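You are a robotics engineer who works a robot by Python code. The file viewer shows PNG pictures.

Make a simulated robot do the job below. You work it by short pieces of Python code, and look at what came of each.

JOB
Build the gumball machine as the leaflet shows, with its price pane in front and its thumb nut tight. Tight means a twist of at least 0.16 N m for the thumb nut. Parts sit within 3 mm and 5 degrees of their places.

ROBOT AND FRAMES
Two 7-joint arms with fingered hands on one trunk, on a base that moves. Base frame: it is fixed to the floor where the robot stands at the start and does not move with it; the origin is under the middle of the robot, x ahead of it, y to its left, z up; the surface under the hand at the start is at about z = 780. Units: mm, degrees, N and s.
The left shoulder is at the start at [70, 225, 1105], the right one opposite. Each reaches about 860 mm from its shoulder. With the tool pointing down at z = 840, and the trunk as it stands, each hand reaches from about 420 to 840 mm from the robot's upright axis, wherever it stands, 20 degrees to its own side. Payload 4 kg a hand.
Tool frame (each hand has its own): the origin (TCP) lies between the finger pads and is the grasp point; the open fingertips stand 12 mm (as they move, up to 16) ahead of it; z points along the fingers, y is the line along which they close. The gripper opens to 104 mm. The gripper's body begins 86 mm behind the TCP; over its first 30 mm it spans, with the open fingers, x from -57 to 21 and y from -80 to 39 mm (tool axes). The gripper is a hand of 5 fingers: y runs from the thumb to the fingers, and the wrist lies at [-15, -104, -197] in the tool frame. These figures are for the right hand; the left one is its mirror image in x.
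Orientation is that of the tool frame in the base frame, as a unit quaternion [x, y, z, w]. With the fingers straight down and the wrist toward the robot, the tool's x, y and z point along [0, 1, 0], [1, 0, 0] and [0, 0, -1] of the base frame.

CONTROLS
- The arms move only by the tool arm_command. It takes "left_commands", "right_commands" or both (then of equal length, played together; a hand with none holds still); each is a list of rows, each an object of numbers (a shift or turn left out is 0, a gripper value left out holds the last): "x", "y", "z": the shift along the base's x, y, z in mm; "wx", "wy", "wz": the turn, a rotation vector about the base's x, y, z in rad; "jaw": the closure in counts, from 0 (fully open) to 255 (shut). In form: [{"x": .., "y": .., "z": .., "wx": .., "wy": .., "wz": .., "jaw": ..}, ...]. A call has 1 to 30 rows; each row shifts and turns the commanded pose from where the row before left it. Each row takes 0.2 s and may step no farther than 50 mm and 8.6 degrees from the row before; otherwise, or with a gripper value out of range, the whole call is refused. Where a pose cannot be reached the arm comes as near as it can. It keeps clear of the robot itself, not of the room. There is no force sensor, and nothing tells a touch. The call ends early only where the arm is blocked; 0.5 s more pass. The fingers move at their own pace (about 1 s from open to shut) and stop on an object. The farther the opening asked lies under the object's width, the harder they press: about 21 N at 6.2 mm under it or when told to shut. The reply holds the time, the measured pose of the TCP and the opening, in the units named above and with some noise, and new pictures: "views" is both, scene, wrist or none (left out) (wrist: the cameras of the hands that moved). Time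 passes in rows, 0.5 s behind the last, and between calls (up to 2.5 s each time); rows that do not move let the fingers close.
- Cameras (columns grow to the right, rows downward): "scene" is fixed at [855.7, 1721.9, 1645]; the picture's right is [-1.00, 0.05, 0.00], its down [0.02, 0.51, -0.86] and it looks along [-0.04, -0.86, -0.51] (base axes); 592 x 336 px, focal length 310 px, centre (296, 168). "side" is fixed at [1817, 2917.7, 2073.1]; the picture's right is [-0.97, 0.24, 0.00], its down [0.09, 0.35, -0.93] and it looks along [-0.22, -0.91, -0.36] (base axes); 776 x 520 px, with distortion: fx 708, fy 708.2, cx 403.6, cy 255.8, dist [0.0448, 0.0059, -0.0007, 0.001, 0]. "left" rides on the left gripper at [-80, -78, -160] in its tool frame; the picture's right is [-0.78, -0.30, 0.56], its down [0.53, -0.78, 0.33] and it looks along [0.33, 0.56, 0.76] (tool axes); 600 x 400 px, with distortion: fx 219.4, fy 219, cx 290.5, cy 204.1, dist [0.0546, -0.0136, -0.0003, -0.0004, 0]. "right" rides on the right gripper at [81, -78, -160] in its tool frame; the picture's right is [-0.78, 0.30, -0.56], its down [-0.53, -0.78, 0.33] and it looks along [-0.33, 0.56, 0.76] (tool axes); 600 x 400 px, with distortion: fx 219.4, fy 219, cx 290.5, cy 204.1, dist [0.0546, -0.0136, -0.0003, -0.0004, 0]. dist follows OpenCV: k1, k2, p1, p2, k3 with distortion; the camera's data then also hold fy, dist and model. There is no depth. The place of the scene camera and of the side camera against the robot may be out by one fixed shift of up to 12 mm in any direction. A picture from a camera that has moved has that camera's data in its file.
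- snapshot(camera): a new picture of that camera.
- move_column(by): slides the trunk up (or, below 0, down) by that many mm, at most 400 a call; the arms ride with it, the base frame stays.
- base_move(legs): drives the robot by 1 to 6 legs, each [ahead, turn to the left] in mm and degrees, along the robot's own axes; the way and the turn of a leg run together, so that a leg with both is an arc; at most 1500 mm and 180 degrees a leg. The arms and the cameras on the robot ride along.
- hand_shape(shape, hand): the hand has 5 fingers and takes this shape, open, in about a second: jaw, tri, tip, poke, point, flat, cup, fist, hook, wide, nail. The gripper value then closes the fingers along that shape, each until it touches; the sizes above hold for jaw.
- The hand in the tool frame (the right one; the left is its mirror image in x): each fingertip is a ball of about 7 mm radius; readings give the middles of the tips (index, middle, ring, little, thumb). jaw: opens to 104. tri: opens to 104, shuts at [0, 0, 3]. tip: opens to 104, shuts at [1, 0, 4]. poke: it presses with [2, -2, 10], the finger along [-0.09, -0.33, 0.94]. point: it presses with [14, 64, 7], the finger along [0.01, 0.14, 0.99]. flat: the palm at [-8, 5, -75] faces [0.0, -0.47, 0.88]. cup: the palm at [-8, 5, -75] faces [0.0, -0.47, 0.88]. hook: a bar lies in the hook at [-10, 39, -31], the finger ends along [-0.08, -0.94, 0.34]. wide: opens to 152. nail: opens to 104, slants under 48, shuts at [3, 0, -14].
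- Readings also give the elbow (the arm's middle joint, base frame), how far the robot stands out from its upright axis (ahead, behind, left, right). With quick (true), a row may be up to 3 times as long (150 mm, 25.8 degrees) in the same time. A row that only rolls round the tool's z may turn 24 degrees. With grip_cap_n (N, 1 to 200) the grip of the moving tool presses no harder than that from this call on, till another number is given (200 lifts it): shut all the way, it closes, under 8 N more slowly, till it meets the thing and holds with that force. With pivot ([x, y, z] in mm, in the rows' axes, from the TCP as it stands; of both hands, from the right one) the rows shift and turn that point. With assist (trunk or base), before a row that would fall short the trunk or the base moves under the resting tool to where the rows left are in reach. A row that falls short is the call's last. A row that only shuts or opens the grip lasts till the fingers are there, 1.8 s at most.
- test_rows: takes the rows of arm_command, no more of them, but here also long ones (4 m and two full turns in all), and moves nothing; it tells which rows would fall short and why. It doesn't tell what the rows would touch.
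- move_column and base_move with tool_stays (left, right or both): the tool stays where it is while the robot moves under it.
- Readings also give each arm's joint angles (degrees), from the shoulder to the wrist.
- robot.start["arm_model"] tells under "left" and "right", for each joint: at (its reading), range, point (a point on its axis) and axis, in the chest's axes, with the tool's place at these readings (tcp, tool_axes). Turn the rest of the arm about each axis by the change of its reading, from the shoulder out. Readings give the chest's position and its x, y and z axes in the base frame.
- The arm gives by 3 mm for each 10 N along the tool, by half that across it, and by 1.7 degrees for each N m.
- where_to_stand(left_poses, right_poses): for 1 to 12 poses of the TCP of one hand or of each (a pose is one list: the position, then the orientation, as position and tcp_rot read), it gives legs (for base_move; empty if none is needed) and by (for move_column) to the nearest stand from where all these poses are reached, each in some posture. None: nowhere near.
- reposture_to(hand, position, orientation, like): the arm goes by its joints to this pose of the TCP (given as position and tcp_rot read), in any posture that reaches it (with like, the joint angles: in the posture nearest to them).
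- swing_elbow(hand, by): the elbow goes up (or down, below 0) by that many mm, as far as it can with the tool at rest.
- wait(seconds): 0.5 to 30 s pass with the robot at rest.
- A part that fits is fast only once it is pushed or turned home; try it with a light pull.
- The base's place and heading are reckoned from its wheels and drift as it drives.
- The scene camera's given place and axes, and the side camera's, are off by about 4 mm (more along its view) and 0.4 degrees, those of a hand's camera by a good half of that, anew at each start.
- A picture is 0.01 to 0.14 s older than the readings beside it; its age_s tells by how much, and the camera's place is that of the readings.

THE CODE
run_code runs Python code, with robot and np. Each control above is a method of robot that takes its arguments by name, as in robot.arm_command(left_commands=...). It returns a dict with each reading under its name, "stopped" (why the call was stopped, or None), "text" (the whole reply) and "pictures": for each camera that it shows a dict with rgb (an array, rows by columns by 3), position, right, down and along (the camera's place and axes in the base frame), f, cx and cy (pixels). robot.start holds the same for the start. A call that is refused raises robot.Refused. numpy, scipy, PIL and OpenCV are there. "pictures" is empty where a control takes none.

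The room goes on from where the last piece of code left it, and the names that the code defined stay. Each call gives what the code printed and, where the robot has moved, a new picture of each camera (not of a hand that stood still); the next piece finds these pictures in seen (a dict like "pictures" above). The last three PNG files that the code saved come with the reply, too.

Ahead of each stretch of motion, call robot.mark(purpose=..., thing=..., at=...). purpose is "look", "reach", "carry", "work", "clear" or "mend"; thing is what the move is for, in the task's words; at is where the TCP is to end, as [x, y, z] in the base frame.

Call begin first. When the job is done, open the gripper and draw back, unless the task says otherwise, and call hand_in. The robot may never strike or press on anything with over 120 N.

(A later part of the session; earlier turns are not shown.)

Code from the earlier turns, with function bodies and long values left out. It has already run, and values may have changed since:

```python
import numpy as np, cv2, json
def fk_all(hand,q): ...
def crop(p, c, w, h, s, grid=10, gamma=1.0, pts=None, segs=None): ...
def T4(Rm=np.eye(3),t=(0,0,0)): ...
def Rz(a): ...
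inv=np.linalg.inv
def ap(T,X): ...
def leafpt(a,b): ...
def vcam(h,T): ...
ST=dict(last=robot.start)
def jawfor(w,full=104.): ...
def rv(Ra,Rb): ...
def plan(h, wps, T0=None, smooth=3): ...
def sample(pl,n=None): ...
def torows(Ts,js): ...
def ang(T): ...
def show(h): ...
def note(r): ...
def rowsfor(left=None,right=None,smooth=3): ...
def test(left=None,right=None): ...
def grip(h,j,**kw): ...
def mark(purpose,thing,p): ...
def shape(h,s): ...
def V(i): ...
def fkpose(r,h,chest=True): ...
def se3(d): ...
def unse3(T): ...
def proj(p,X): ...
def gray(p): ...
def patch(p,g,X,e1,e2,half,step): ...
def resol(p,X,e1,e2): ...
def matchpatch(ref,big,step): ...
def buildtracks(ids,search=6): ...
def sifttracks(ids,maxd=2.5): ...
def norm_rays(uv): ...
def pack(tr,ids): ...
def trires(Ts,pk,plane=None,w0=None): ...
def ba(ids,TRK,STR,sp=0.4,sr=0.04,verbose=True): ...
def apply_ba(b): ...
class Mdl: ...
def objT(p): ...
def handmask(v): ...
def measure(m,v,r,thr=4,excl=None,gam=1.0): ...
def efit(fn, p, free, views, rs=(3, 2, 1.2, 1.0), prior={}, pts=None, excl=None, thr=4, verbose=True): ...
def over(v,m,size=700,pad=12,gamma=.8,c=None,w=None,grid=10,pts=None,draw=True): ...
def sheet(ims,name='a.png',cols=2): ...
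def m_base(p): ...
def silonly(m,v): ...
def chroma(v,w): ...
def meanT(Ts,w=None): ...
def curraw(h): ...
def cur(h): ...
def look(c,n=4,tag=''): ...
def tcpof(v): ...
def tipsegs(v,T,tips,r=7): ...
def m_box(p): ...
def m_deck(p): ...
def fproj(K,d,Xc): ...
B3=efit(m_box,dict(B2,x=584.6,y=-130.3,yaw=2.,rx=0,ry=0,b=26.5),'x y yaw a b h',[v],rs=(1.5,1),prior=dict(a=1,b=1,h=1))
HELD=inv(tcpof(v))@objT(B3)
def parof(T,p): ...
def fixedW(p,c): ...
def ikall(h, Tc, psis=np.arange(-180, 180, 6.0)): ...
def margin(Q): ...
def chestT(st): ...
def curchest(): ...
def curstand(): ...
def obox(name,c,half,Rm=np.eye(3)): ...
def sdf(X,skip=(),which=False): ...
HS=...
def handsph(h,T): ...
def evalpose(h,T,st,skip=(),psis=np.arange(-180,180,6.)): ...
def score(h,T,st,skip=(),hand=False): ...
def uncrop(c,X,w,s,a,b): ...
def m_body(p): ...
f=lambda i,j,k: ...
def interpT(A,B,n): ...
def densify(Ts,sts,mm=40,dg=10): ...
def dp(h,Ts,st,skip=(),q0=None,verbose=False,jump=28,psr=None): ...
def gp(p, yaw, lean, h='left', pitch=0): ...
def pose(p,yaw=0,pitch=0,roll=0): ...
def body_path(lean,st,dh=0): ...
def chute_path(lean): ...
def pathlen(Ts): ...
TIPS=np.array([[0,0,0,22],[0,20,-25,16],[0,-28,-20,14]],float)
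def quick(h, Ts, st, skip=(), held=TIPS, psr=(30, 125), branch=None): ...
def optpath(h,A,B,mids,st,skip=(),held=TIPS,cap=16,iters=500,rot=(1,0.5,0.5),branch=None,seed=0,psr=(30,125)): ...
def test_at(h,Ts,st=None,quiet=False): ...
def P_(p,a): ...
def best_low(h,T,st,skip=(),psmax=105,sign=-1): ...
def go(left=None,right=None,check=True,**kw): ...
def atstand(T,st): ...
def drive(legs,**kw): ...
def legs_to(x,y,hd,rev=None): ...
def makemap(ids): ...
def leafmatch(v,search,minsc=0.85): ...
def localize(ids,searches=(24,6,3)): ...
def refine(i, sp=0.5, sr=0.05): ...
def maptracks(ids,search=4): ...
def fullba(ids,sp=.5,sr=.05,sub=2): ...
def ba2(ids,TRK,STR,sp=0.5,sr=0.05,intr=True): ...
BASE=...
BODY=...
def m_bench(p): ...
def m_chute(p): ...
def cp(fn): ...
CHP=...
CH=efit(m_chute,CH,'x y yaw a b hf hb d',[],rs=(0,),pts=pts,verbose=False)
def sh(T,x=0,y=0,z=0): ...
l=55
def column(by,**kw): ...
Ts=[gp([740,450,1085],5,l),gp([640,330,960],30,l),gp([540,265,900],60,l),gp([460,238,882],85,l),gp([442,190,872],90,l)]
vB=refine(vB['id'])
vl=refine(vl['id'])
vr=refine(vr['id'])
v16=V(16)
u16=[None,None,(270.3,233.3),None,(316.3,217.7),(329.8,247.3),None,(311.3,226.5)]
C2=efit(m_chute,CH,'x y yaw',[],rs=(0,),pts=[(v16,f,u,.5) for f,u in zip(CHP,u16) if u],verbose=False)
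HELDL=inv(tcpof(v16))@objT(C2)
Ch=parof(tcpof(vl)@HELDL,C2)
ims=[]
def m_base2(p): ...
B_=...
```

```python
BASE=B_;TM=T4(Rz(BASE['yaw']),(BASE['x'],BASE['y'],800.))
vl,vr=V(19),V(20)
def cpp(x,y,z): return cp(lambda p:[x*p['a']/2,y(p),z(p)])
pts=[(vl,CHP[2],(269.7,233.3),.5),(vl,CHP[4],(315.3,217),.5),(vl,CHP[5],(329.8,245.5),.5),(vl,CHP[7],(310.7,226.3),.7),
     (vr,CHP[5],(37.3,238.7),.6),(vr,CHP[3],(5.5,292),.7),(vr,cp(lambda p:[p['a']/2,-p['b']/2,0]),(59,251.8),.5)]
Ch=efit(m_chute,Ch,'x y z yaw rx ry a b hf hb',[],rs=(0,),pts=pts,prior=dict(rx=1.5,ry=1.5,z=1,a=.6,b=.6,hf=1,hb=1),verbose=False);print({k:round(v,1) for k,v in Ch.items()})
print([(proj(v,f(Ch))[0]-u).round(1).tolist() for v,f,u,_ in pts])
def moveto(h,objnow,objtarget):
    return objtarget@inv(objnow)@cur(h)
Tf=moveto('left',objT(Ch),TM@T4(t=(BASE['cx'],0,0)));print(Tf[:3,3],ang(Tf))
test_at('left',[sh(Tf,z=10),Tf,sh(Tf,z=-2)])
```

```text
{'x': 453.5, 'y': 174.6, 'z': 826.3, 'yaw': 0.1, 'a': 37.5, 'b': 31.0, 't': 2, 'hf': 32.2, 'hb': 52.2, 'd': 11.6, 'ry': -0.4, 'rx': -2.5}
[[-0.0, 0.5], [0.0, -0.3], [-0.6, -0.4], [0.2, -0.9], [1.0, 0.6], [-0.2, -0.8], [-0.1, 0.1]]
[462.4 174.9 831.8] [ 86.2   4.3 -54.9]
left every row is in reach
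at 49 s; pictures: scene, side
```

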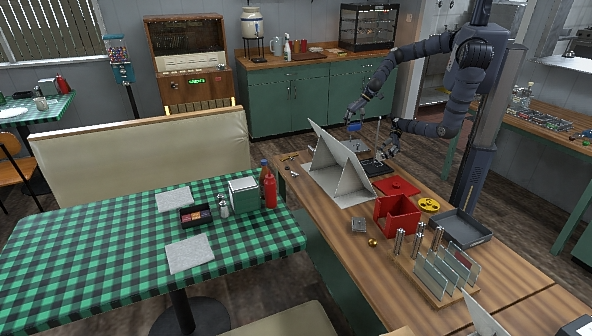

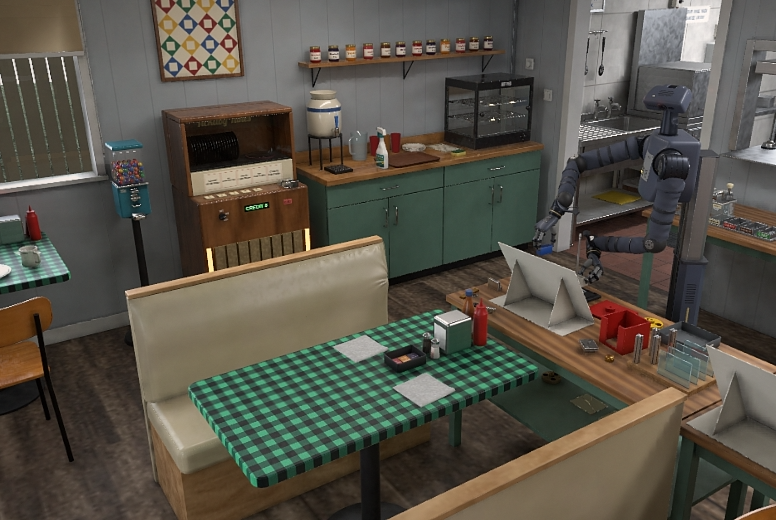

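```python
HELDL=inv(cur('left'))@objT(Ch)
go(left=[(sh(Tf,z=16),8,None),(sh(Tf,z=5),5,None)])
vl=look('left',4,'chute low');vr=look('right',4,'chute low');vl=refine(vl['id']);vr=refine(vr['id'])
Ch2=parof(cur('left')@HELDL,Ch);Cf=parof(TM@T4(t=(BASE['cx'],0,5)),Ch)
sheet([over(vl,m_chute(Cf),800,pad=25),over(vr,m_chute(Cf),800,pad=25)])
```

```text
left W [464.4 174.2 836. ] ypr [ 86.6   4.2 -54.5] w 22.1 q [6.4, -2.6, -47.5, 66.3, 133.7, 114.9, 11.2] elbow [ 273.1  357.7 1045. ]
   err [ 2.1 -0.7 -0.9] [-0.   0.5  0.3] rows 7
view 21 left chute low
view 22 right chute low
view 21 n 267 fix [-0.91, -1.48, -0.34, -0.03, 0.0, -0.02]
view 22 n 218 fix [1.09, 0.23, 1.1, -0.19, 0.01, 0.03]
at 51 s; pictures: scene, left, side, a.png
```

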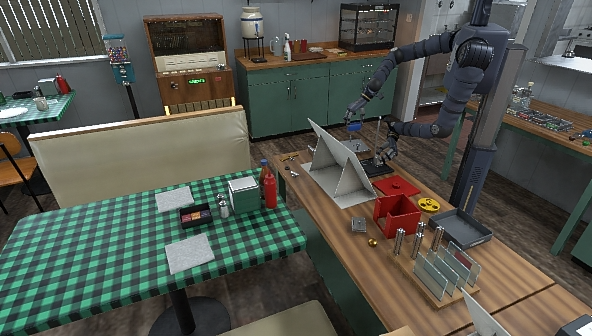

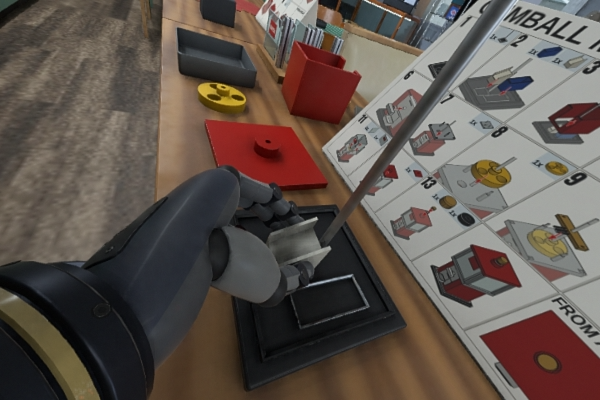

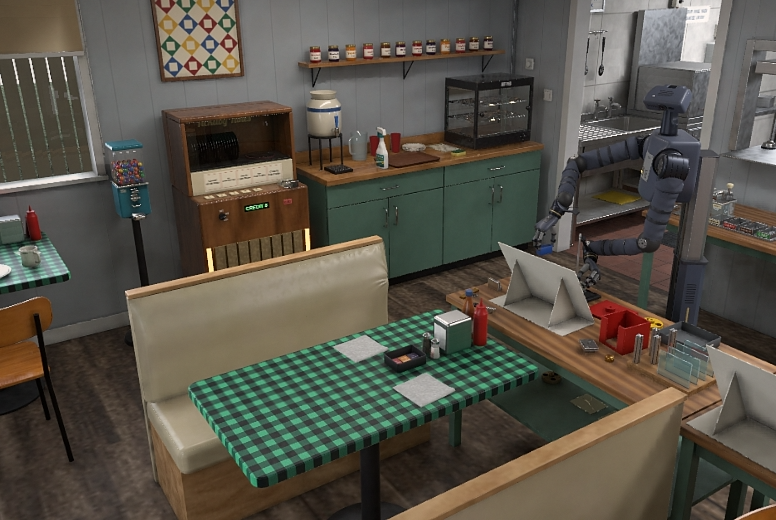

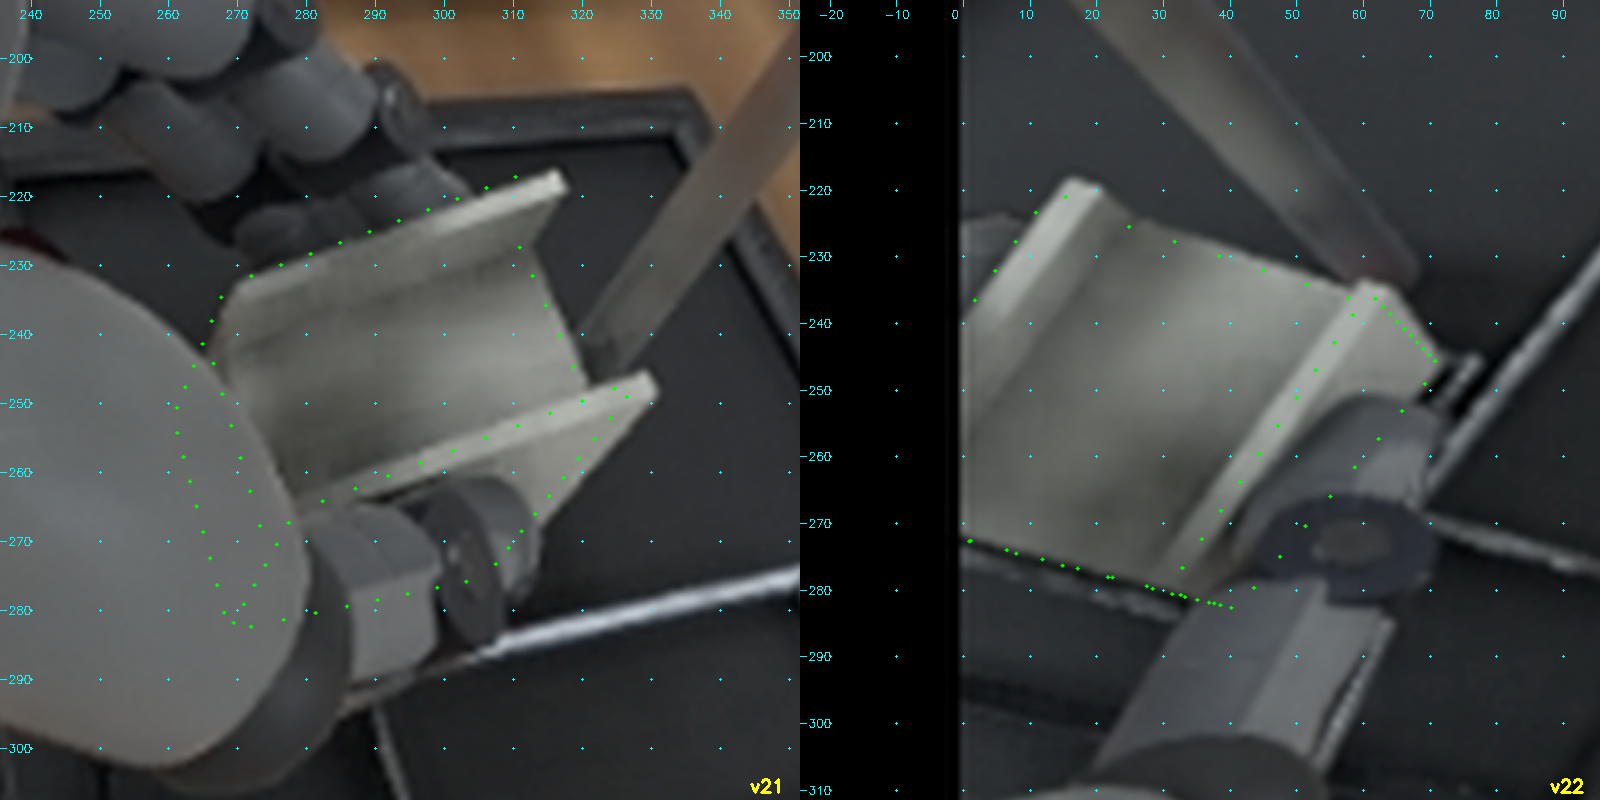

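```python
bb=cp(lambda p:[p['a']/2,-p['b']/2,0])
pts=[(vl,CHP[2],(270.7,233.7),.5),(vl,CHP[4],(317,218),.5),(vl,CHP[5],(330.3,247.3),.5),(vl,CHP[7],(312.8,227.3),.7),
     (vr,CHP[4],(18.5,219.3),.6),(vr,CHP[5],(62,234.3),.6),(vr,CHP[3],(31,277.5),.8),(vr,bb,(72,245),.5)]
Ch=efit(m_chute,Cf,'x y z yaw rx ry a b hf hb',[],rs=(0,),pts=pts,prior=dict(rx=1.5,ry=1.5,z=1,a=.6,b=.6,hf=1,hb=1),verbose=False);print({k:round(v,1) for k,v in Ch.items()})
d=ap(TM,[BASE['cx'],0,0])-objT(Ch)[:3,3];print(d)
T=cur('left')
go(left=[(sh(T,d[0],d[1],-1),2,None),(sh(T,d[0],d[1],d[2]-1.2),2,None)],smooth=2)
vr=look('right',4,'chute down');vr=refine(vr['id']);vl=refine(look('left',4,'chute down')['id'])
Cf=parof(TM@T4(t=(BASE['cx'],0,0)),Ch)
sheet([over(vl,m_chute(Cf),800,pad=25),over(vr,m_chute(Cf),800,pad=25)])
```

```text
{'x': 465.5, 'y': 174.9, 'z': 805.0, 'yaw': -0.8, 'a': 37.3, 'b': 30.8, 't': 2, 'hf': 32.3, 'hb': 51.9, 'd': 11.6, 'ry': -0.1, 'rx': 1.7}
[-1.7 -0.4 -5. ]
left W [461.9 173.6 830.6] ypr [ 86.6   4.2 -54.5] w 21.5 q [7.8, -2.2, -50.1, 64.3, 137.1, 115.2, 13.7] elbow [ 279.6  351.4 1045.9]
   err [-0.9 -0.3  0.9] [-0. -0. -0.] rows 5
view 23 right chute down
view 23 n 224 fix [0.66, 0.25, 0.94, -0.17, 0.01, 0.03]
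view 24 left chute down
view 24 n 261 fix [-0.23, -0.87, 0.55, -0.02, -0.01, -0.01]
at 52 s; pictures: scene, left, side, a.png
```

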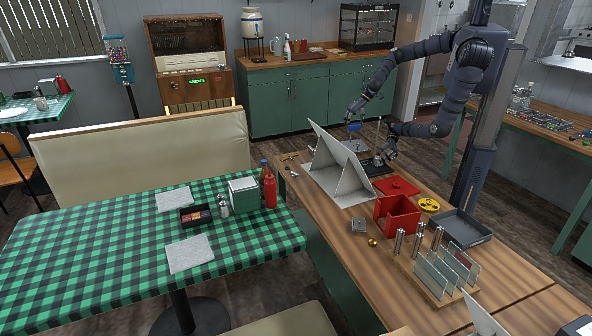

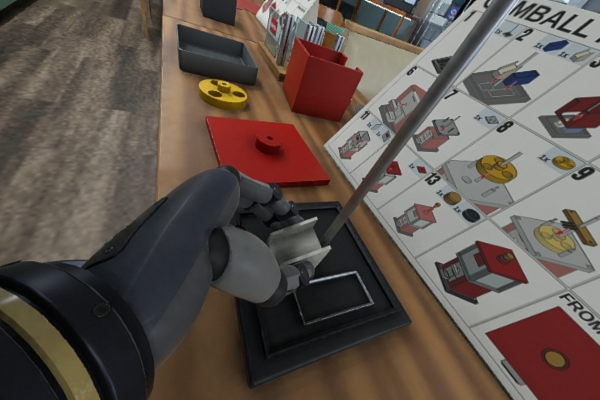

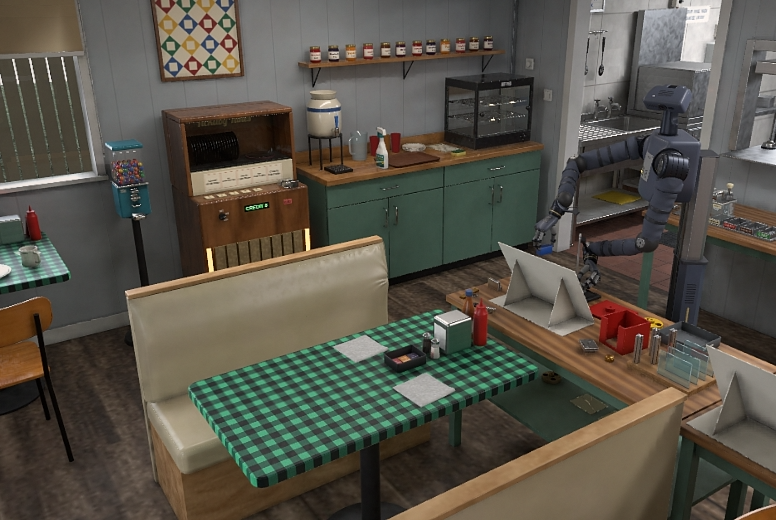

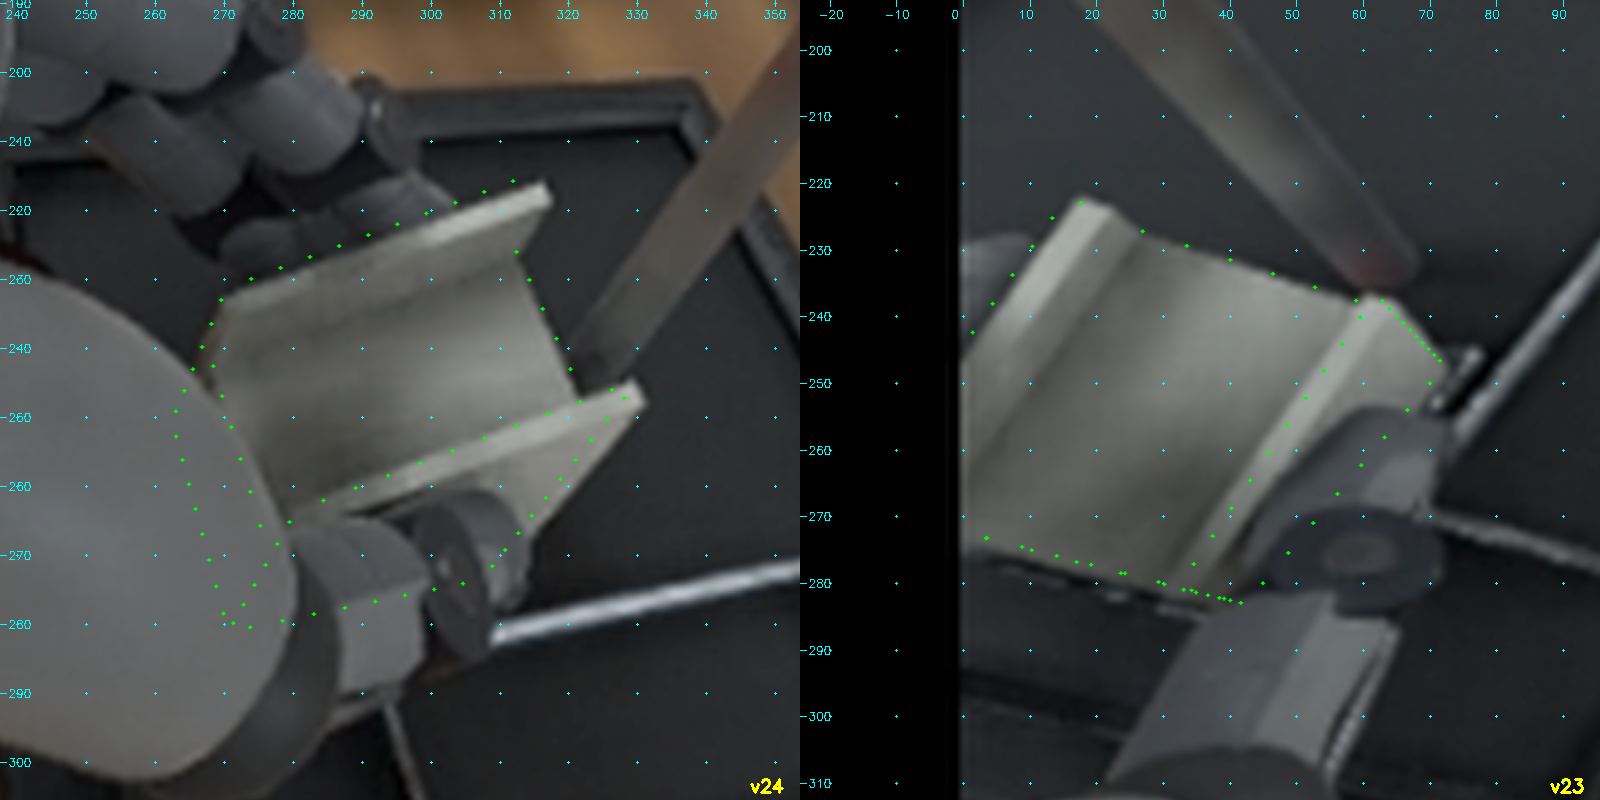

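```python
print(ST['last']['left_fingertips'],ST['last']['right_fingertips'],ST['last']['right_gripper_width'])
T=cur('left');mark('clear','chute',sh(T,-22,10,45))
grip('left',jawfor(48))
go(left=[(sh(T,-10,0,18),10,None),(sh(T,-22,10,45),16,jawfor(60))])
vr=refine(look('right',4,'chute left')['id']);vl=refine(look('left',4,'chute left')['id'])
sheet([over(vl,m_chute(Cf),800,pad=25),over(vr,m_chute(Cf),800,pad=25),crop(vr,(285,250),110,110,7)])
```

```text
[[-9.6, 18.7, 4.2], [8.3, 19.3, 4.0], [25.1, -4.2, -65.7], [36.8, -5.5, -71.1], [-0.9, -20.9, 3.7]] [[9.1, 37.8, 4.7], [-7.4, 37.5, 4.1], [-25.3, -4.8, -65.9], [-37.0, -5.4, -71.0], [1.2, -40.4, 3.3]] 60.7
left W [461.7 173.6 830.5] ypr [ 86.6   4.2 -54.5] w 47.4 q [7.8, -2.2, -50.0, 64.3, 137.1, 115.2, 13.7] elbow [ 282.2  349.6 1045. ]
   tips [[-9.1, 31.6, 3.8], [7.8, 30.5, 3.5], [25.5, -6.5, -57.6], [37.2, -8.0, -63.7], [0.1, -32.8, 2.4]]
left W [438.7 183.5 876.5] ypr [ 86.8   3.9 -54.7] w 60.0 q [-2.6, -5.9, -40.2, 78.6, 118.6, 115.5, 1.1] elbow [ 227.9  374.4 1044.8]
   err [-1.2 -0.   0.8] [-0.2 -0.2 -0. ] rows 7
view 25 right chute left
view 25 n 224 fix [0.62, 0.25, 1.08, -0.18, 0.01, 0.02]
view 26 left chute left
view 26 n 315 fix [1.2, -0.17, 1.08, -0.03, 0.01, -0.01]
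at 55 s; pictures: scene, left, side, a.png
```

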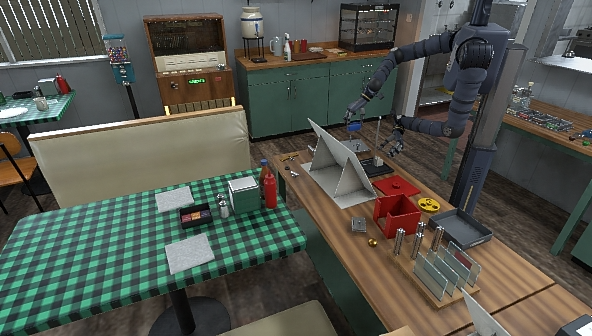

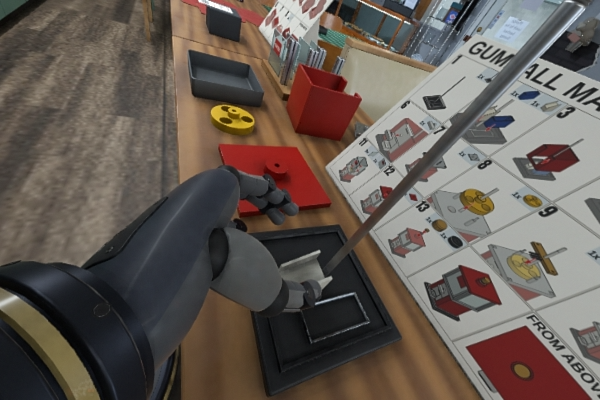

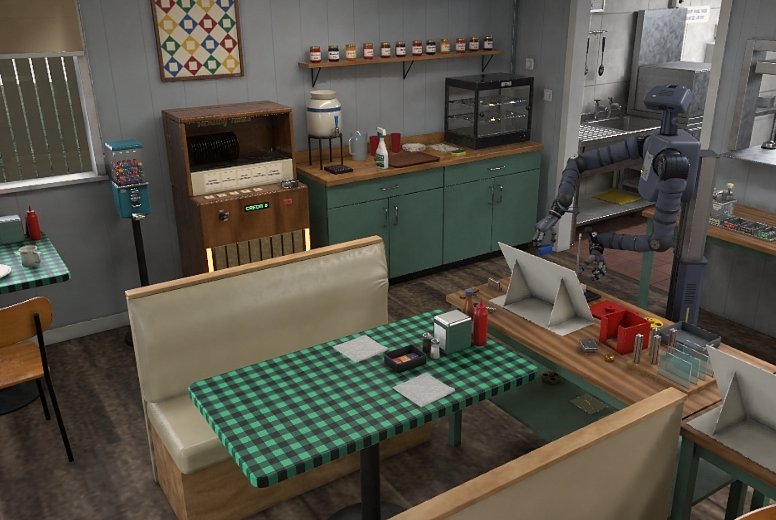

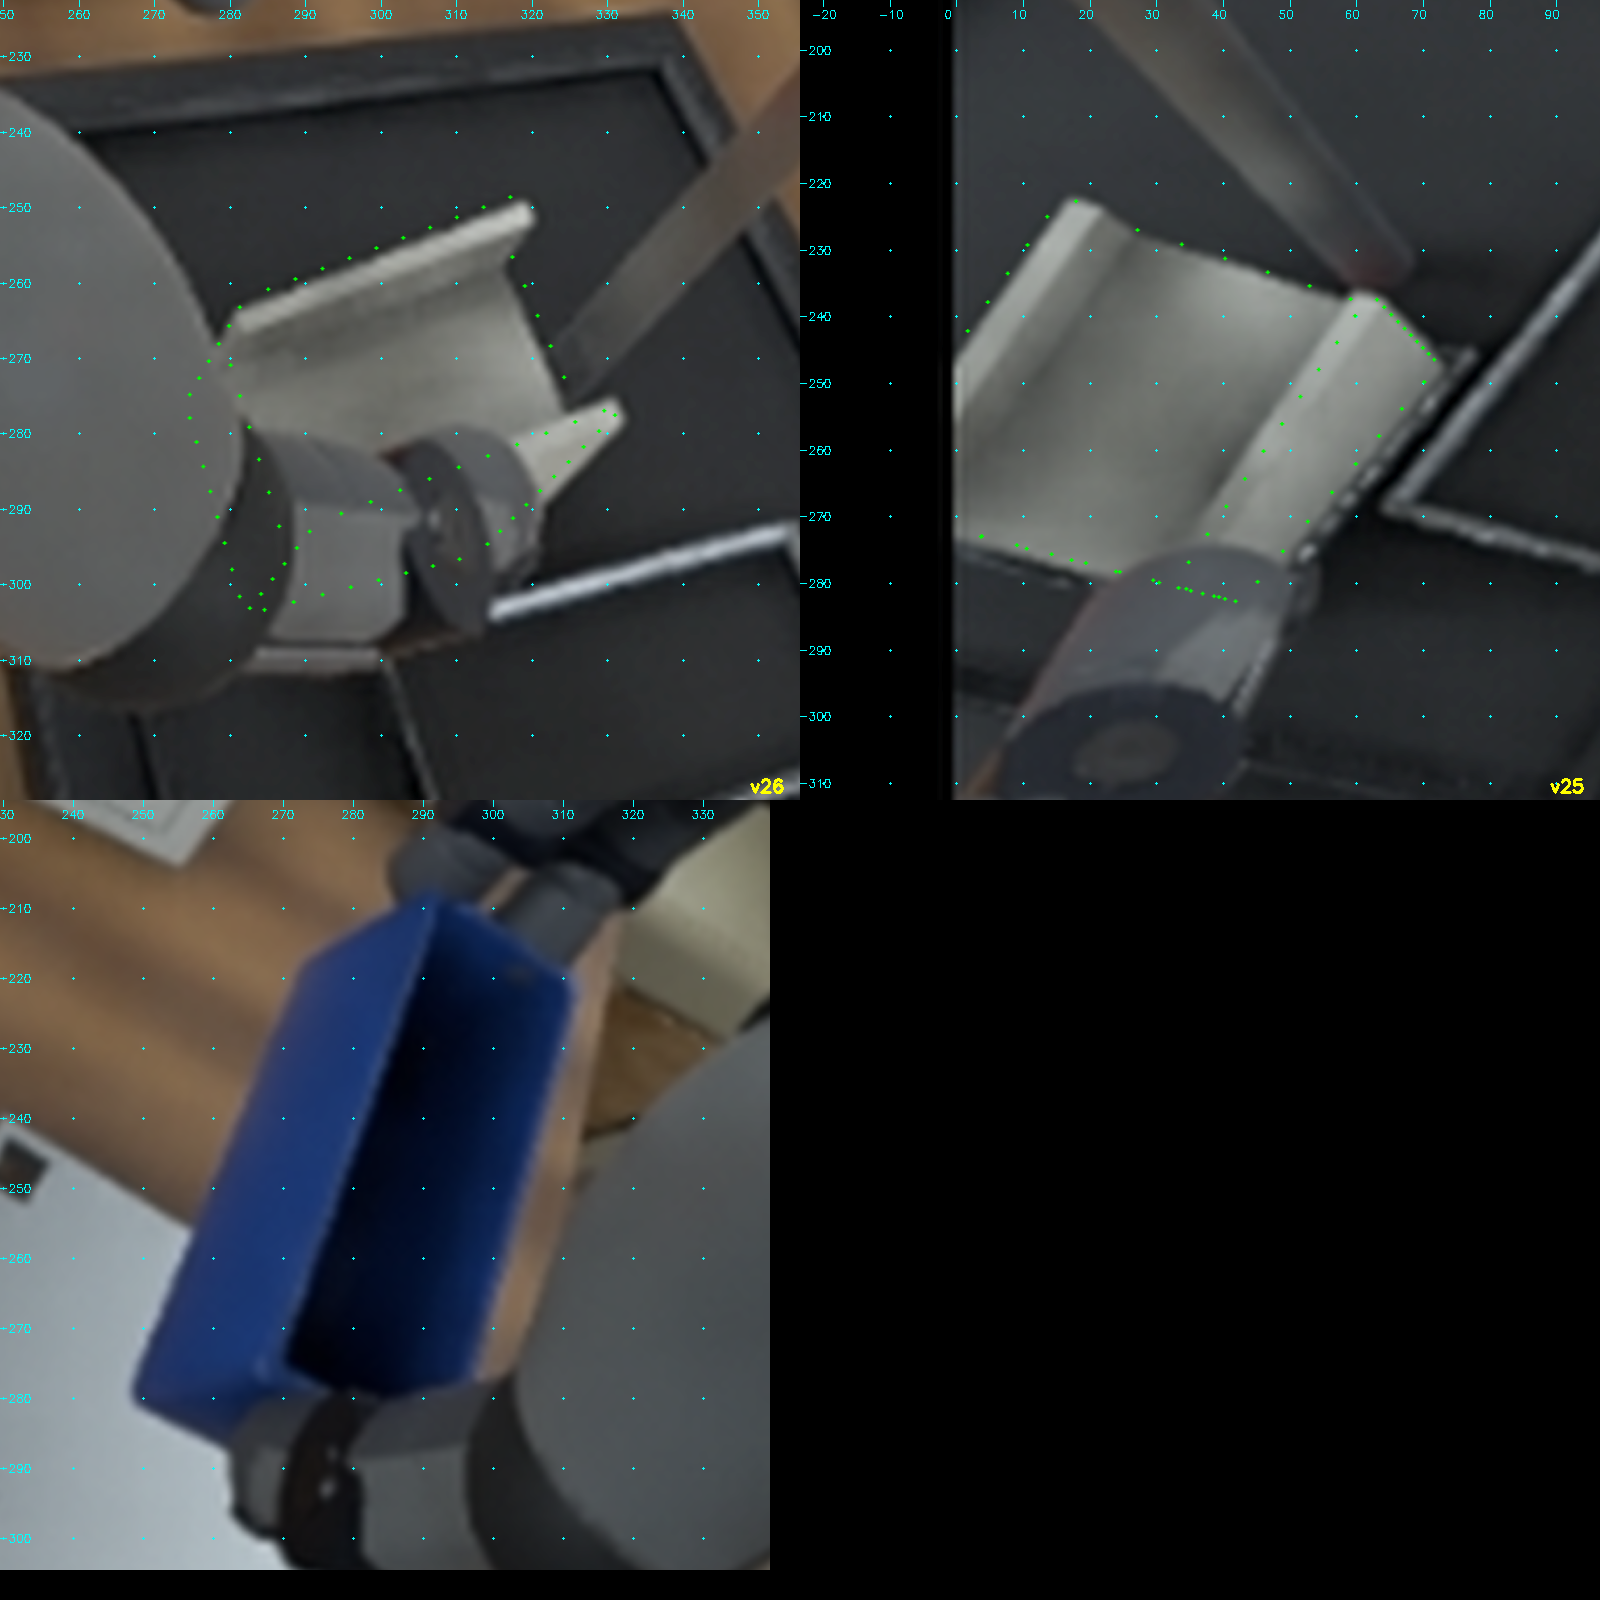

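```python
obox('body',(BODY['x'],BODY['y'],835),(63,63,56),Rz(BODY['yaw']));obox('chute',(464,174.4,826),(19,16,26))
st=curstand();print(np.array(st))
def sols(h,T,st,skip=(),mmin=0):
    e=evalpose(h,T,st,skip)
    if e is None: print('  none');return
    s=np.minimum(np.minimum(e['m'],e['ce']/1.5),e['cs']/1.5)
    for sg in(-1,1):
        k=(s>mmin)&(np.sign(e['Q'][:,5])==sg)&(e['ps']>-25)&(e['ps']<150)&(e['Q'][:,1]<(200))
        if k.any():
            for grp in np.split(np.where(k)[0],np.where((np.abs(np.diff(e['Q'][k],axis=0)).max(1)>40))[0]+1):
                i=grp[s[grp].argmax()];print('  ps %d..%d best %d s=%.0f'%(e['ps'][grp].min(),e['ps'][grp].max(),e['ps'][i],s[i]),e['Q'][i].round().astype(int).tolist(),'hand %.0f'%e['ch'])
for zc in(1150,1250,1370,1440):
    print(zc)
    for nm,T in(('pick',gp([660,588,872],82.4,25)),('high',gp([506,174,1180],-90,25)),('place',gp([506,174,892],-90,25))):
        print(' ',nm);sols('left',T,(*st[:3],zc),('body','rod','chute'))
```

```text
[  57.9  282.1  -39.9 1372. ]
1150
  pick
  ps -24..84 best 72 s=14 [-49, 51, 47, 126, 21, -101, 128] hand 98
  ps 48..126 best 84 s=18 [118, 122, -128, 126, 27, -97, 138] hand 98
  ps -24..12 best -24 s=6 [24, -1, 67, 126, 144, 88, -137] hand 98
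  ps 66..84 best 78 s=8 [-55, 54, 49, 126, -156, 99, -47] hand 98
  ps 66..144 best 102 s=18 [89, 114, -111, 126, -145, 88, -28] hand 98
  high
  ps 30..108 best 72 s=32 [104, 66, -70, 105, 129, -83, 7] hand 256
  ps 78..114 best 90 s=22 [-42, 114, 68, 105, 142, -72, -3] hand 256
  ps 30..66 best 42 s=11 [73, 49, -23, 105, -68, 104, -160] hand 256
  ps 102..108 best 102 s=4 [155, 60, -135, 105, -28, 67, 168] hand 256
  ps 102..138 best 120 s=16 [-12, 131, 22, 105, -11, 62, 153] hand 256
  place
  ps 24..114 best 54 s=30 [20, 51, -14, 114, 90, -82, -7] hand 100
  ps 114..126 best 120 s=11 [-55, 118, 30, 114, 146, -31, -38] hand 100
  ps 24..114 best 108 s=17 [109, 69, -129, 114, -51, 38, 155] hand 100
  ps 114..144 best 132 s=18 [-48, 127, 17, 114, -11, 27, 122] hand 100
1250
  pick
  ps -24..102 best 18 s=27 [-11, 10, 47, 117, -18, -86, 85] hand 98
  ps 144..144 best 144 s=2 [166, 76, 134, 117, 34, -66, -170] hand 98
  ps 108..120 best 114 s=5 [97, 106, -137, 117, 26, -79, 167] hand 98
  ps 144..144 best 144 s=2 [-14, 104, -46, 117, 34, -66, -170] hand 98
  ps -24..18 best -12 s=12 [9, -5, 64, 117, 152, 76, -119] hand 98
  ps 90..102 best 96 s=4 [-59, 62, 30, 117, -160, 85, -28] hand 98
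  ps 144..144 best 144 s=4 [166, 76, 134, 117, -146, 66, 10] hand 98
  ps 108..144 best 144 s=18 [-14, 104, -46, 117, -146, 66, 10] hand 98
  high
  ps 30..108 best 66 s=31 [66, 66, -41, 113, 116, -81, 6] hand 256
  ps 90..120 best 102 s=22 [-36, 113, 44, 113, 142, -57, -14] hand 256
  ps 30..60 best 36 s=6 [49, 44, -9, 113, -79, 106, -166] hand 256
  ps 96..108 best 102 s=6 [144, 67, -136, 113, -38, 57, 166] hand 256
  ps 96..144 best 120 s=21 [-20, 126, 20, 113, -18, 50, 149] hand 256
  place
  ps 6..126 best 54 s=37 [11, 45, -16, 107, 84, -75, -20] hand 100
  ps 6..126 best 108 s=24 [80, 67, -113, 107, -56, 33, 148] hand 100
1370
  pick
  ps -24..114 best 48 s=40 [-26, 23, 27, 99, -12, -74, 119] hand 98
  ps 138..144 best 144 s=7 [58, 81, -125, 99, 26, -64, -165] hand 98
  ps -24..36 best -6 s=13 [2, -6, 61, 99, 150, 58, -104] hand 98
  ps 120..144 best 144 s=10 [58, 81, -125, 99, -154, 64, 15] hand 98
  ps 126..126 best 126 s=4 [162, 102, 143, 99, -160, 69, 1] hand 98
  high
  ps 24..108 best 54 s=28 [30, 54, -15, 116, 97, -86, 0] hand 256
  ps 102..126 best 114 s=21 [-44, 116, 31, 116, 143, -40, -28] hand 256
  ps 90..108 best 102 s=9 [118, 72, -126, 116, -51, 47, 163] hand 256
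  ps 102..144 best 120 s=26 [-40, 120, 23, 116, -29, 37, 145] hand 256
  place
  ps -24..126 best 66 s=54 [13, 46, -34, 90, 88, -58, -35] hand 100
  ps -24..138 best 108 s=40 [56, 58, -100, 90, -52, 29, 132] hand 100
1440
  pick
  ps -24..108 best 54 s=43 [-23, 25, 19, 84, -15, -65, 129] hand 98
  ps 138..144 best 144 s=8 [31, 71, -101, 84, 23, -60, -164] hand 98
  ps -24..48 best 0 s=17 [-2, -2, 56, 84, 147, 49, -91] hand 98
  ps 132..144 best 144 s=7 [31, 71, -101, 84, -157, 60, 16] hand 98
  high
  ps 18..114 best 54 s=30 [19, 51, -14, 114, 90, -82, -8] hand 256
  ps 114..126 best 120 s=10 [-56, 118, 30, 114, 146, -31, -38] hand 256
  ps 18..114 best 108 s=17 [109, 69, -129, 114, -51, 38, 155] hand 256
  ps 114..144 best 132 s=17 [-49, 127, 17, 114, -11, 27, 122] hand 256
  place
  ps -24..120 best 78 s=63 [21, 45, -53, 76, 101, -46, -47] hand 100
  ps 138..144 best 144 s=3 [73, 39, -144, 76, -152, -26, -111] hand 100
  ps -24..144 best 108 s=51 [47, 50, -96, 76, -44, 30, 118] hand 100
at 55 s; pictures: none, as the robot has not moved
```

```python
vr=V(25)
BP=lambda i,j,k:cp(lambda p:[i*p['a']/2,j*p['b']/2,k*p['h']])
Bh=parof(tcpof(vr)@HELD,dict(B3,a=68.5,b=27,h=38,t=2))
pts=[(vr,BP(1,1,1),(290.7,206.8),.5),(vr,BP(1,-1,1),(312.5,220.7),.5),(vr,BP(1,1,0),(272.3,218.3),.5),(vr,BP(-1,1,0),(248.2,280.5),.5),(vr,BP(-1,1,1),(265.5,276.5),.7)]
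Bh=efit(m_box,Bh,'x y z yaw rx ry a b h',[],rs=(0,),pts=pts,prior=dict(rx=1.5,ry=1.5,z=1,a=.7,b=.5,h=1),verbose=False);print({k:round(v,1) for k,v in Bh.items()})
Bh=efit(m_box,Bh,'x y z yaw rx ry a b h',[vr],rs=(1,.8),pts=pts,prior=dict(rx=1.5,ry=1.5,z=1,a=.7,b=.5,h=1),excl=['top'])
print(HELD[:3,3]);HELD=inv(tcpof(vr))@objT(Bh);print(HELD[:3,3])
sheet([over(vr,m_box(Bh),800)],cols=1)
def jointpath(h,q0,q1,st=None,n=16,skip=(),held=TIPS):
    C=chestT(curstand() if st is None else st);o=[]
    for t in np.linspace(0,1,n+1):
        q=np.array(q0)*(1-t)+np.array(q1)*t;p,Rm,pts,_=fk_all(h,q);T=C@T4(Rm,p);hp,hr=handsph(h,T)
        fo=ap(C,np.linspace(pts[3],pts[5],6));d=min((sdf(np.r_[hp,ap(T,held[:,:3])],skip)-np.r_[hr,held[:,3]]).min(),(sdf(fo,skip)-45).min());o.append((T[:3,3].round().astype(int).tolist(),round(d)))
    return o
def iknear(h,T,q,st=None):
    Q,E,Wc,ps=ikall(h,inv(chestT(curstand() if st is None else st))@T,np.arange(-180,180,2.));k=margin(Q)>-1;Q=Q[k];return Q[((Q-q)**2).sum(1).argmin()]
Tret=gp([520,400,990],75,45);q0=iknear('left',Tret,np.array(ST['last']['left_joint angles']));print(q0)
Thov=gp([655,588,975],82.4,25);q1=iknear('left',Thov,np.array([-26,23,27,99,-12,-74,119]));print(q1)
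print(jointpath('left',q0,q1))
test_at('left',[gp([455,270,920],84,52),Tret])
```

```text
{'x': 517.3, 'y': -4.1, 'z': 934.2, 'yaw': -3.9, 'a': 67.8, 'b': 27.0, 'h': 36.7, 't': 2, 'rx': -2.0, 'ry': 0.0}
x=517.22(0.38) y=-4.11(0.49) z=934.45(1.01) yaw=-4.07(0.26) rx=-1.37(0.64) ry=-0.45(0.55) a=67.84(0.47) b=27.53(0.35) h=37.37(0.98)
   n/medres: [(25, 48, 0.07)]
[-1.8 -1.5 35.9]
[-2.2 -1.7 36.4]
[-33.2  35.9 -19.4 135.7 142.1 106.  -20.4]
[-29.2  26.4  34.5 115.3  -5.1 -88.4 111.8]
[([520, 400, 990], 158), ([568, 373, 1032], 146), ([600, 347, 1080], 139), ([616, 320, 1128], 142), ([619, 293, 1167], 140), ([612, 265, 1192], 136), ([602, 239, 1202], 132), ([593, 218, 1194], 121), ([589, 206, 1171], 104), ([593, 205, 1136], 88), ([605, 218, 1095], 88), ([623, 248, 1053], 106), ([643, 295, 1015], 66), ([661, 357, 986], 42), ([672, 431, 969], 31), ([671, 510, 965], 54), ([655, 588, 975], 62)]
left every row is in reach
at 55 s; pictures: scene, side, a.png
```

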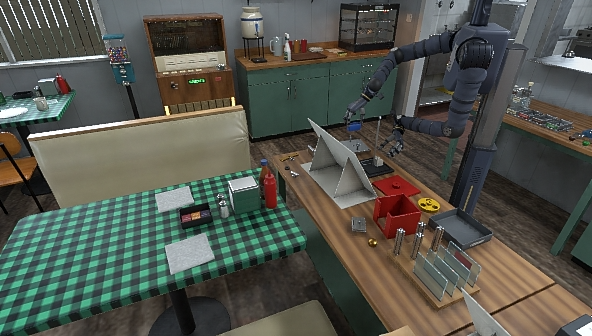

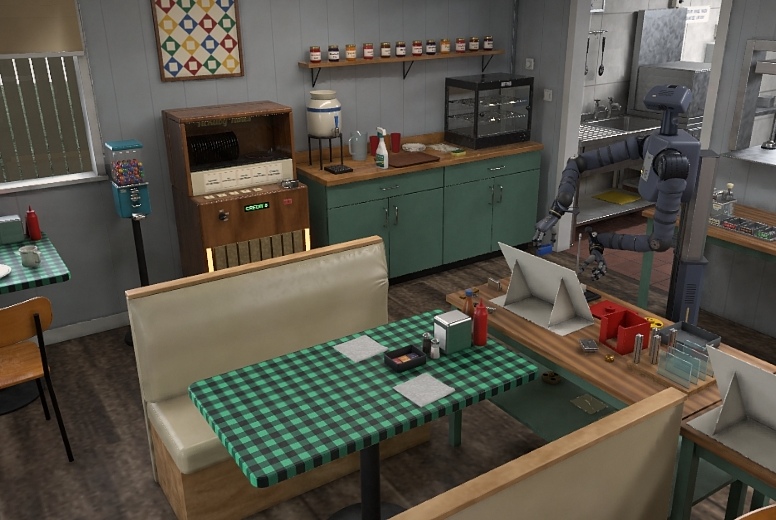

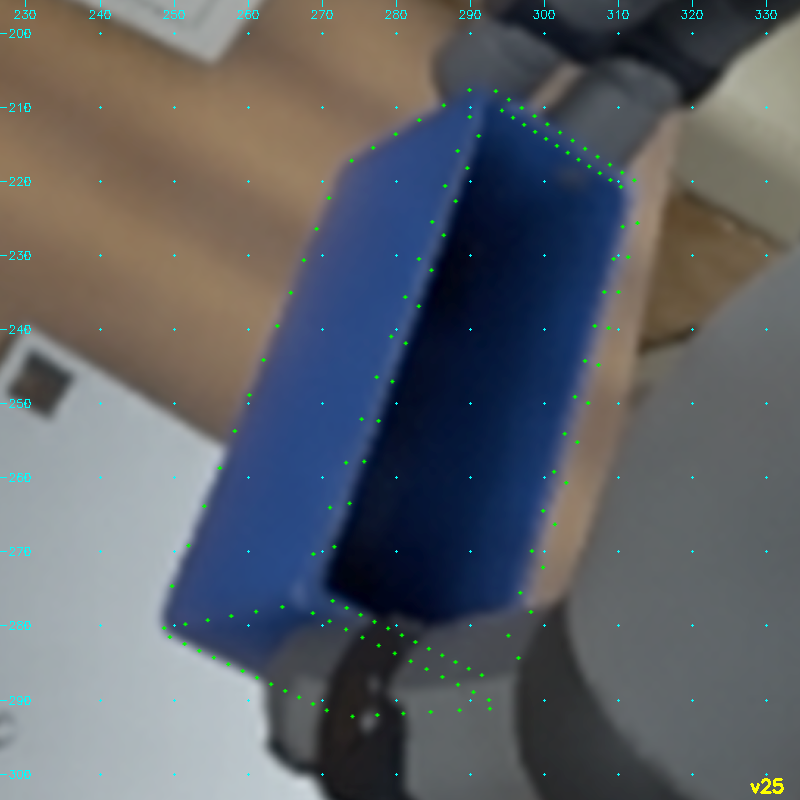

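```python
tail=[gp([655,588,975],82.4,25),gp([660,588,872],82.4,25),gp([660,588,1050],82.4,25),gp([620,480,1170],20,25),gp([560,320,1190],-45,25),gp([506,174,1190],-90,25),gp([506,174,892],-90,25)]
for head in([gp([455,270,920],84,52),gp([520,400,990],75,45)],
            [gp([455,270,920],84,52),gp([560,380,980],40,50),gp([650,480,1020],0,45),gp([660,560,1000],30,25)],
            [gp([455,270,920],84,52),gp([560,400,980],30,45),gp([640,520,1000],20,25)],
            [gp([455,280,920],70,45),gp([560,420,980],40,25)]):
    test_at('left',head+tail)
```

```text
left left hand would fall short: row 6, 7, 8, 9 (row 6: joint 5, 7 at its end (1 is at the shoulder); short by 89.0 mm and 34.0 degrees; another posture of the arm reaches the last pose; with assist the robot looks for a place from which the rows are in reach)
left left hand would fall short: row 5, 6, 7, 8 (row 5: joint 1, 5 at its end (1 is at the shoulder); short by 24.0 mm and 34.0 degrees; another posture of the arm reaches the last pose; with assist the robot looks for a place from which the rows are in reach)
left left hand would fall short: row 4, 5, 6, 7 (row 4: joint 1, 5 at its end (1 is at the shoulder); short by 45.0 mm and 38.0 degrees; another posture of the arm reaches the last pose; with assist the robot looks for a place from which the rows are in reach)
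left left hand would fall short: row 2, 3, 4, 6, 7, 8, 9 (row 2: joint 5 at its end (1 is at the shoulder); short by 22.0 mm and 4.0 degrees; another posture of the arm reaches the last pose; with assist the robot looks for a place from which the rows are in reach)
at 55 s; pictures: scene, side
```

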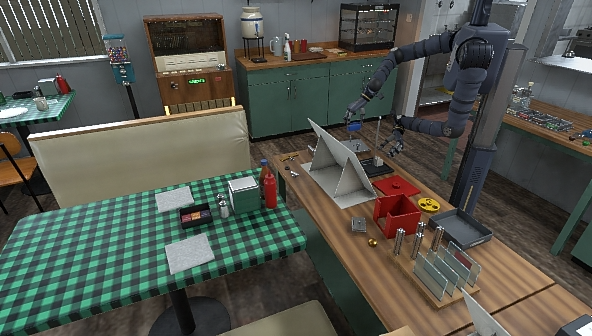

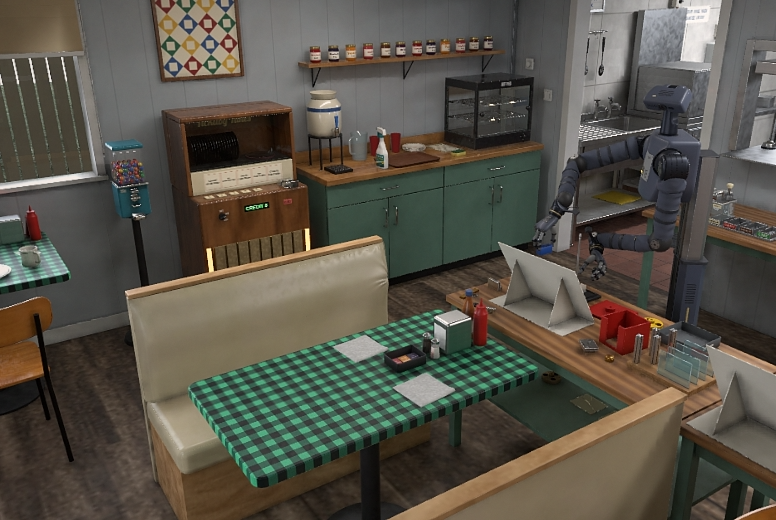

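```python
def fkW(h,q,st=None):
    p,Rm,_,_=fk_all(h,q);U,_,Vt=np.linalg.svd(Rm);return chestT(curstand() if st is None else st)@T4(U@Vt,p)
qn=np.array(ST['last']['left_joint angles'])
for qs in([[-18,18,-28,110,130,108,-10],[-25,42,-15,108,115,50,0],[-20,50,0,98,90,0,20],[-22,45,12,100,55,-45,60],q1],
          [[-18,18,-28,110,130,108,-10],[-25,42,-15,108,100,50,10],[-20,45,5,98,60,0,50],[-24,35,20,105,25,-45,85],q1]):
    P=[qn]+[np.array(q,float) for q in qs];Tq=[]
    for a_,b_ in zip(P[:-1],P[1:]):
        for t in(.34,.67,1):Tq.append(fkW('left',a_*(1-t)+b_*t))
    print([(T[:3,3].round().astype(int).tolist(),ang(T).round().astype(int).tolist()) for T in Tq])
    print([round(float(min((sdf(handsph('left',T)[0])-HS[:,3]).min(),sdf(T[:3,3])-35))) for T in Tq])
    test_at('left',Tq+tail[1:])
```

```text
[([468, 244, 872], [89, 3, -52]), ([494, 298, 884], [89, 2, -51]), ([519, 341, 910], [87, 1, -51]), ([594, 336, 936], [72, 1, -63]), ([643, 317, 967], [44, 12, -70]), ([664, 289, 991], [10, 28, -70]), ([686, 262, 1015], [-14, 39, -69]), ([699, 249, 1021], [-22, 35, -65]), ([712, 255, 1015], [-21, 24, -59]), ([689, 258, 991], [-8, 3, -57]), ([675, 281, 962], [7, -14, -49]), ([670, 323, 935], [21, -24, -37]), ([675, 387, 927], [37, -21, -27]), ([678, 478, 938], [58, -12, -21]), ([655, 588, 975], [82, 0, -25])]
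[23, 39, 65, 65, 39, 34, 28, 20, 6, 11, 10, -1, -12, 29, 49]
left left hand would fall short: row 13, 14, 15, 16, 17, 18, 19 (row 13: joint 3, 5 at its end (1 is at the shoulder); short by 53.0 mm and 18.0 degrees; another posture of the arm reaches the last pose; with assist the robot looks for a place from which the rows are in reach)
[([468, 244, 872], [89, 3, -52]), ([494, 298, 884], [89, 2, -51]), ([519, 341, 910], [87, 1, -51]), ([601, 335, 957], [70, 2, -69]), ([646, 309, 1004], [19, 36, -78]), ([658, 273, 1032], [-25, 60, -72]), ([676, 247, 1055], [-45, 68, -70]), ([696, 242, 1052], [-40, 52, -68]), ([728, 264, 1033], [-20, 28, -63]), ([718, 279, 1003], [2, 6, -59]), ([716, 315, 974], [21, -8, -51]), ([716, 372, 953], [37, -13, -41]), ([707, 438, 947], [51, -12, -33]), ([689, 512, 954], [66, -7, -27]), ([655, 588, 975], [82, 0, -25])]
[23, 39, 65, 70, 49, 60, 57, 38, 0, -7, -20, -33, -2, 29, 49]
left left hand would fall short: row 12, 13, 14, 15, 16, 17, 18 (row 12: joint 5 at its end (1 is at the shoulder); short by 18.0 mm and 5.0 degrees; another posture of the arm reaches the last pose; with assist the robot looks for a place from which the rows are in reach)
at 55 s; pictures: scene, side
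```

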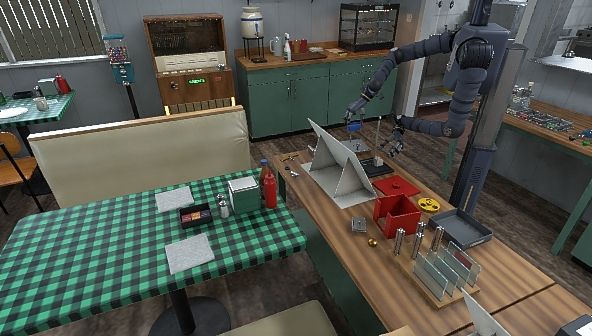

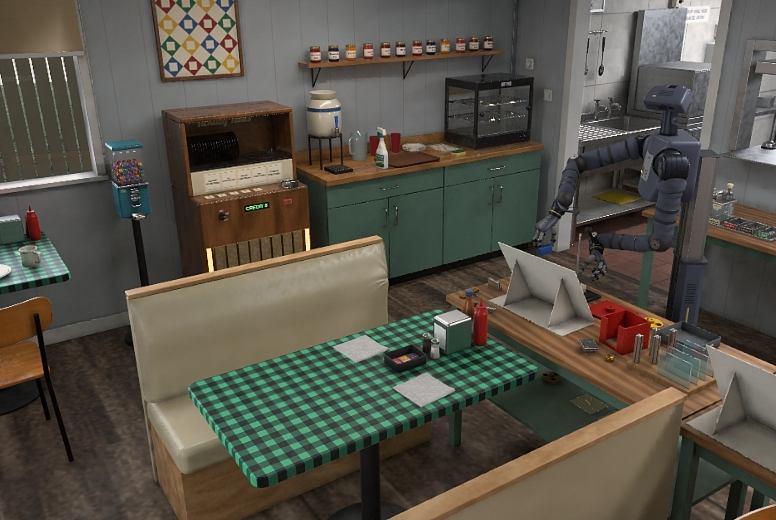

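```python
Tf=TM@T4(t=(BASE['bx'],BASE['by'],0))@inv(HELD);print(Tf[:3,3],ang(Tf))
mark('carry','coin box',Tf)
wl=[(gp([455,270,920],84,52),25,None),(gp([510,420,975],84,45),35,None),(gp([545,560,1000],84,38),35,jawfor(30))]
T=cur('right')
wr=[(sh(T,0,10,-12),3,None),(sh(Tf,4,-30,70),22,None),(sh(Tf,0,0,32),14,None),(sh(Tf,0,0,9),10,None)]
print(quick('right',[T]+[w[0] for w in wr],curstand(),('plate','chute'),TIPS[:1]*[1,1,1,.3]).round())
go(left=wl,right=wr)
vr=refine(look('right',4,'box low')['id'])
Bh=parof(tcpof(vr)@HELD,Bh);Bf=parof(TM@T4(t=(BASE['bx'],BASE['by'],9)),Bh);print({k:round(v,1) for k,v in Bh.items()},objT(Bf)[:3,3])
sheet([over(vr,m_box(Bh),800,pad=20),over(vr,m_base(BASE),800,c=(230,260),w=200,gamma=.6)])
```

```text
[500.7 137.  836.5] [-1.2 -0.5  1.1]
[32. 31. 29. 25. 23. 17.  7.  7.]
left W [545.8 560.  998.8] ypr [ 83.4   0.2 -38. ] w 28.2 q [-52.9, 19.0, 25.5, 136.2, 160.4, 82.3, -41.8] elbow [ 151.2  653.2 1167.9]
   err [ 0.8  0.  -1.2] [ 0.1 -0.1 -0.5] rows 19
right W [502.1 137.6 843.9] ypr [-1.4 -0.6  1.1] w 58.2 q [49.3, -2.6, -100.7, 70.5, -160.8, 48.1, -117.1] elbow [ 179.4  -65.9 1154.2]
   err [ 1.4  0.7 -1.5] [ 0.   0.1 -0.1] rows 19
view 27 right box low
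view 27 n 134 fix [2.05, 0.74, 0.87, -0.02, -0.0, 0.04]
{'x': np.float64(500.4), 'y': np.float64(133.9), 'z': np.float64(807.6), 'yaw': np.float64(-0.3), 'a': 67.8, 'b': 27.5, 'h': 37.4, 't': 2, 'rx': np.float64(0.0), 'ry': np.float64(0.1)} [498.7 135.5 809. ]
at 59 s; pictures: scene, right, left, side, a.png
```

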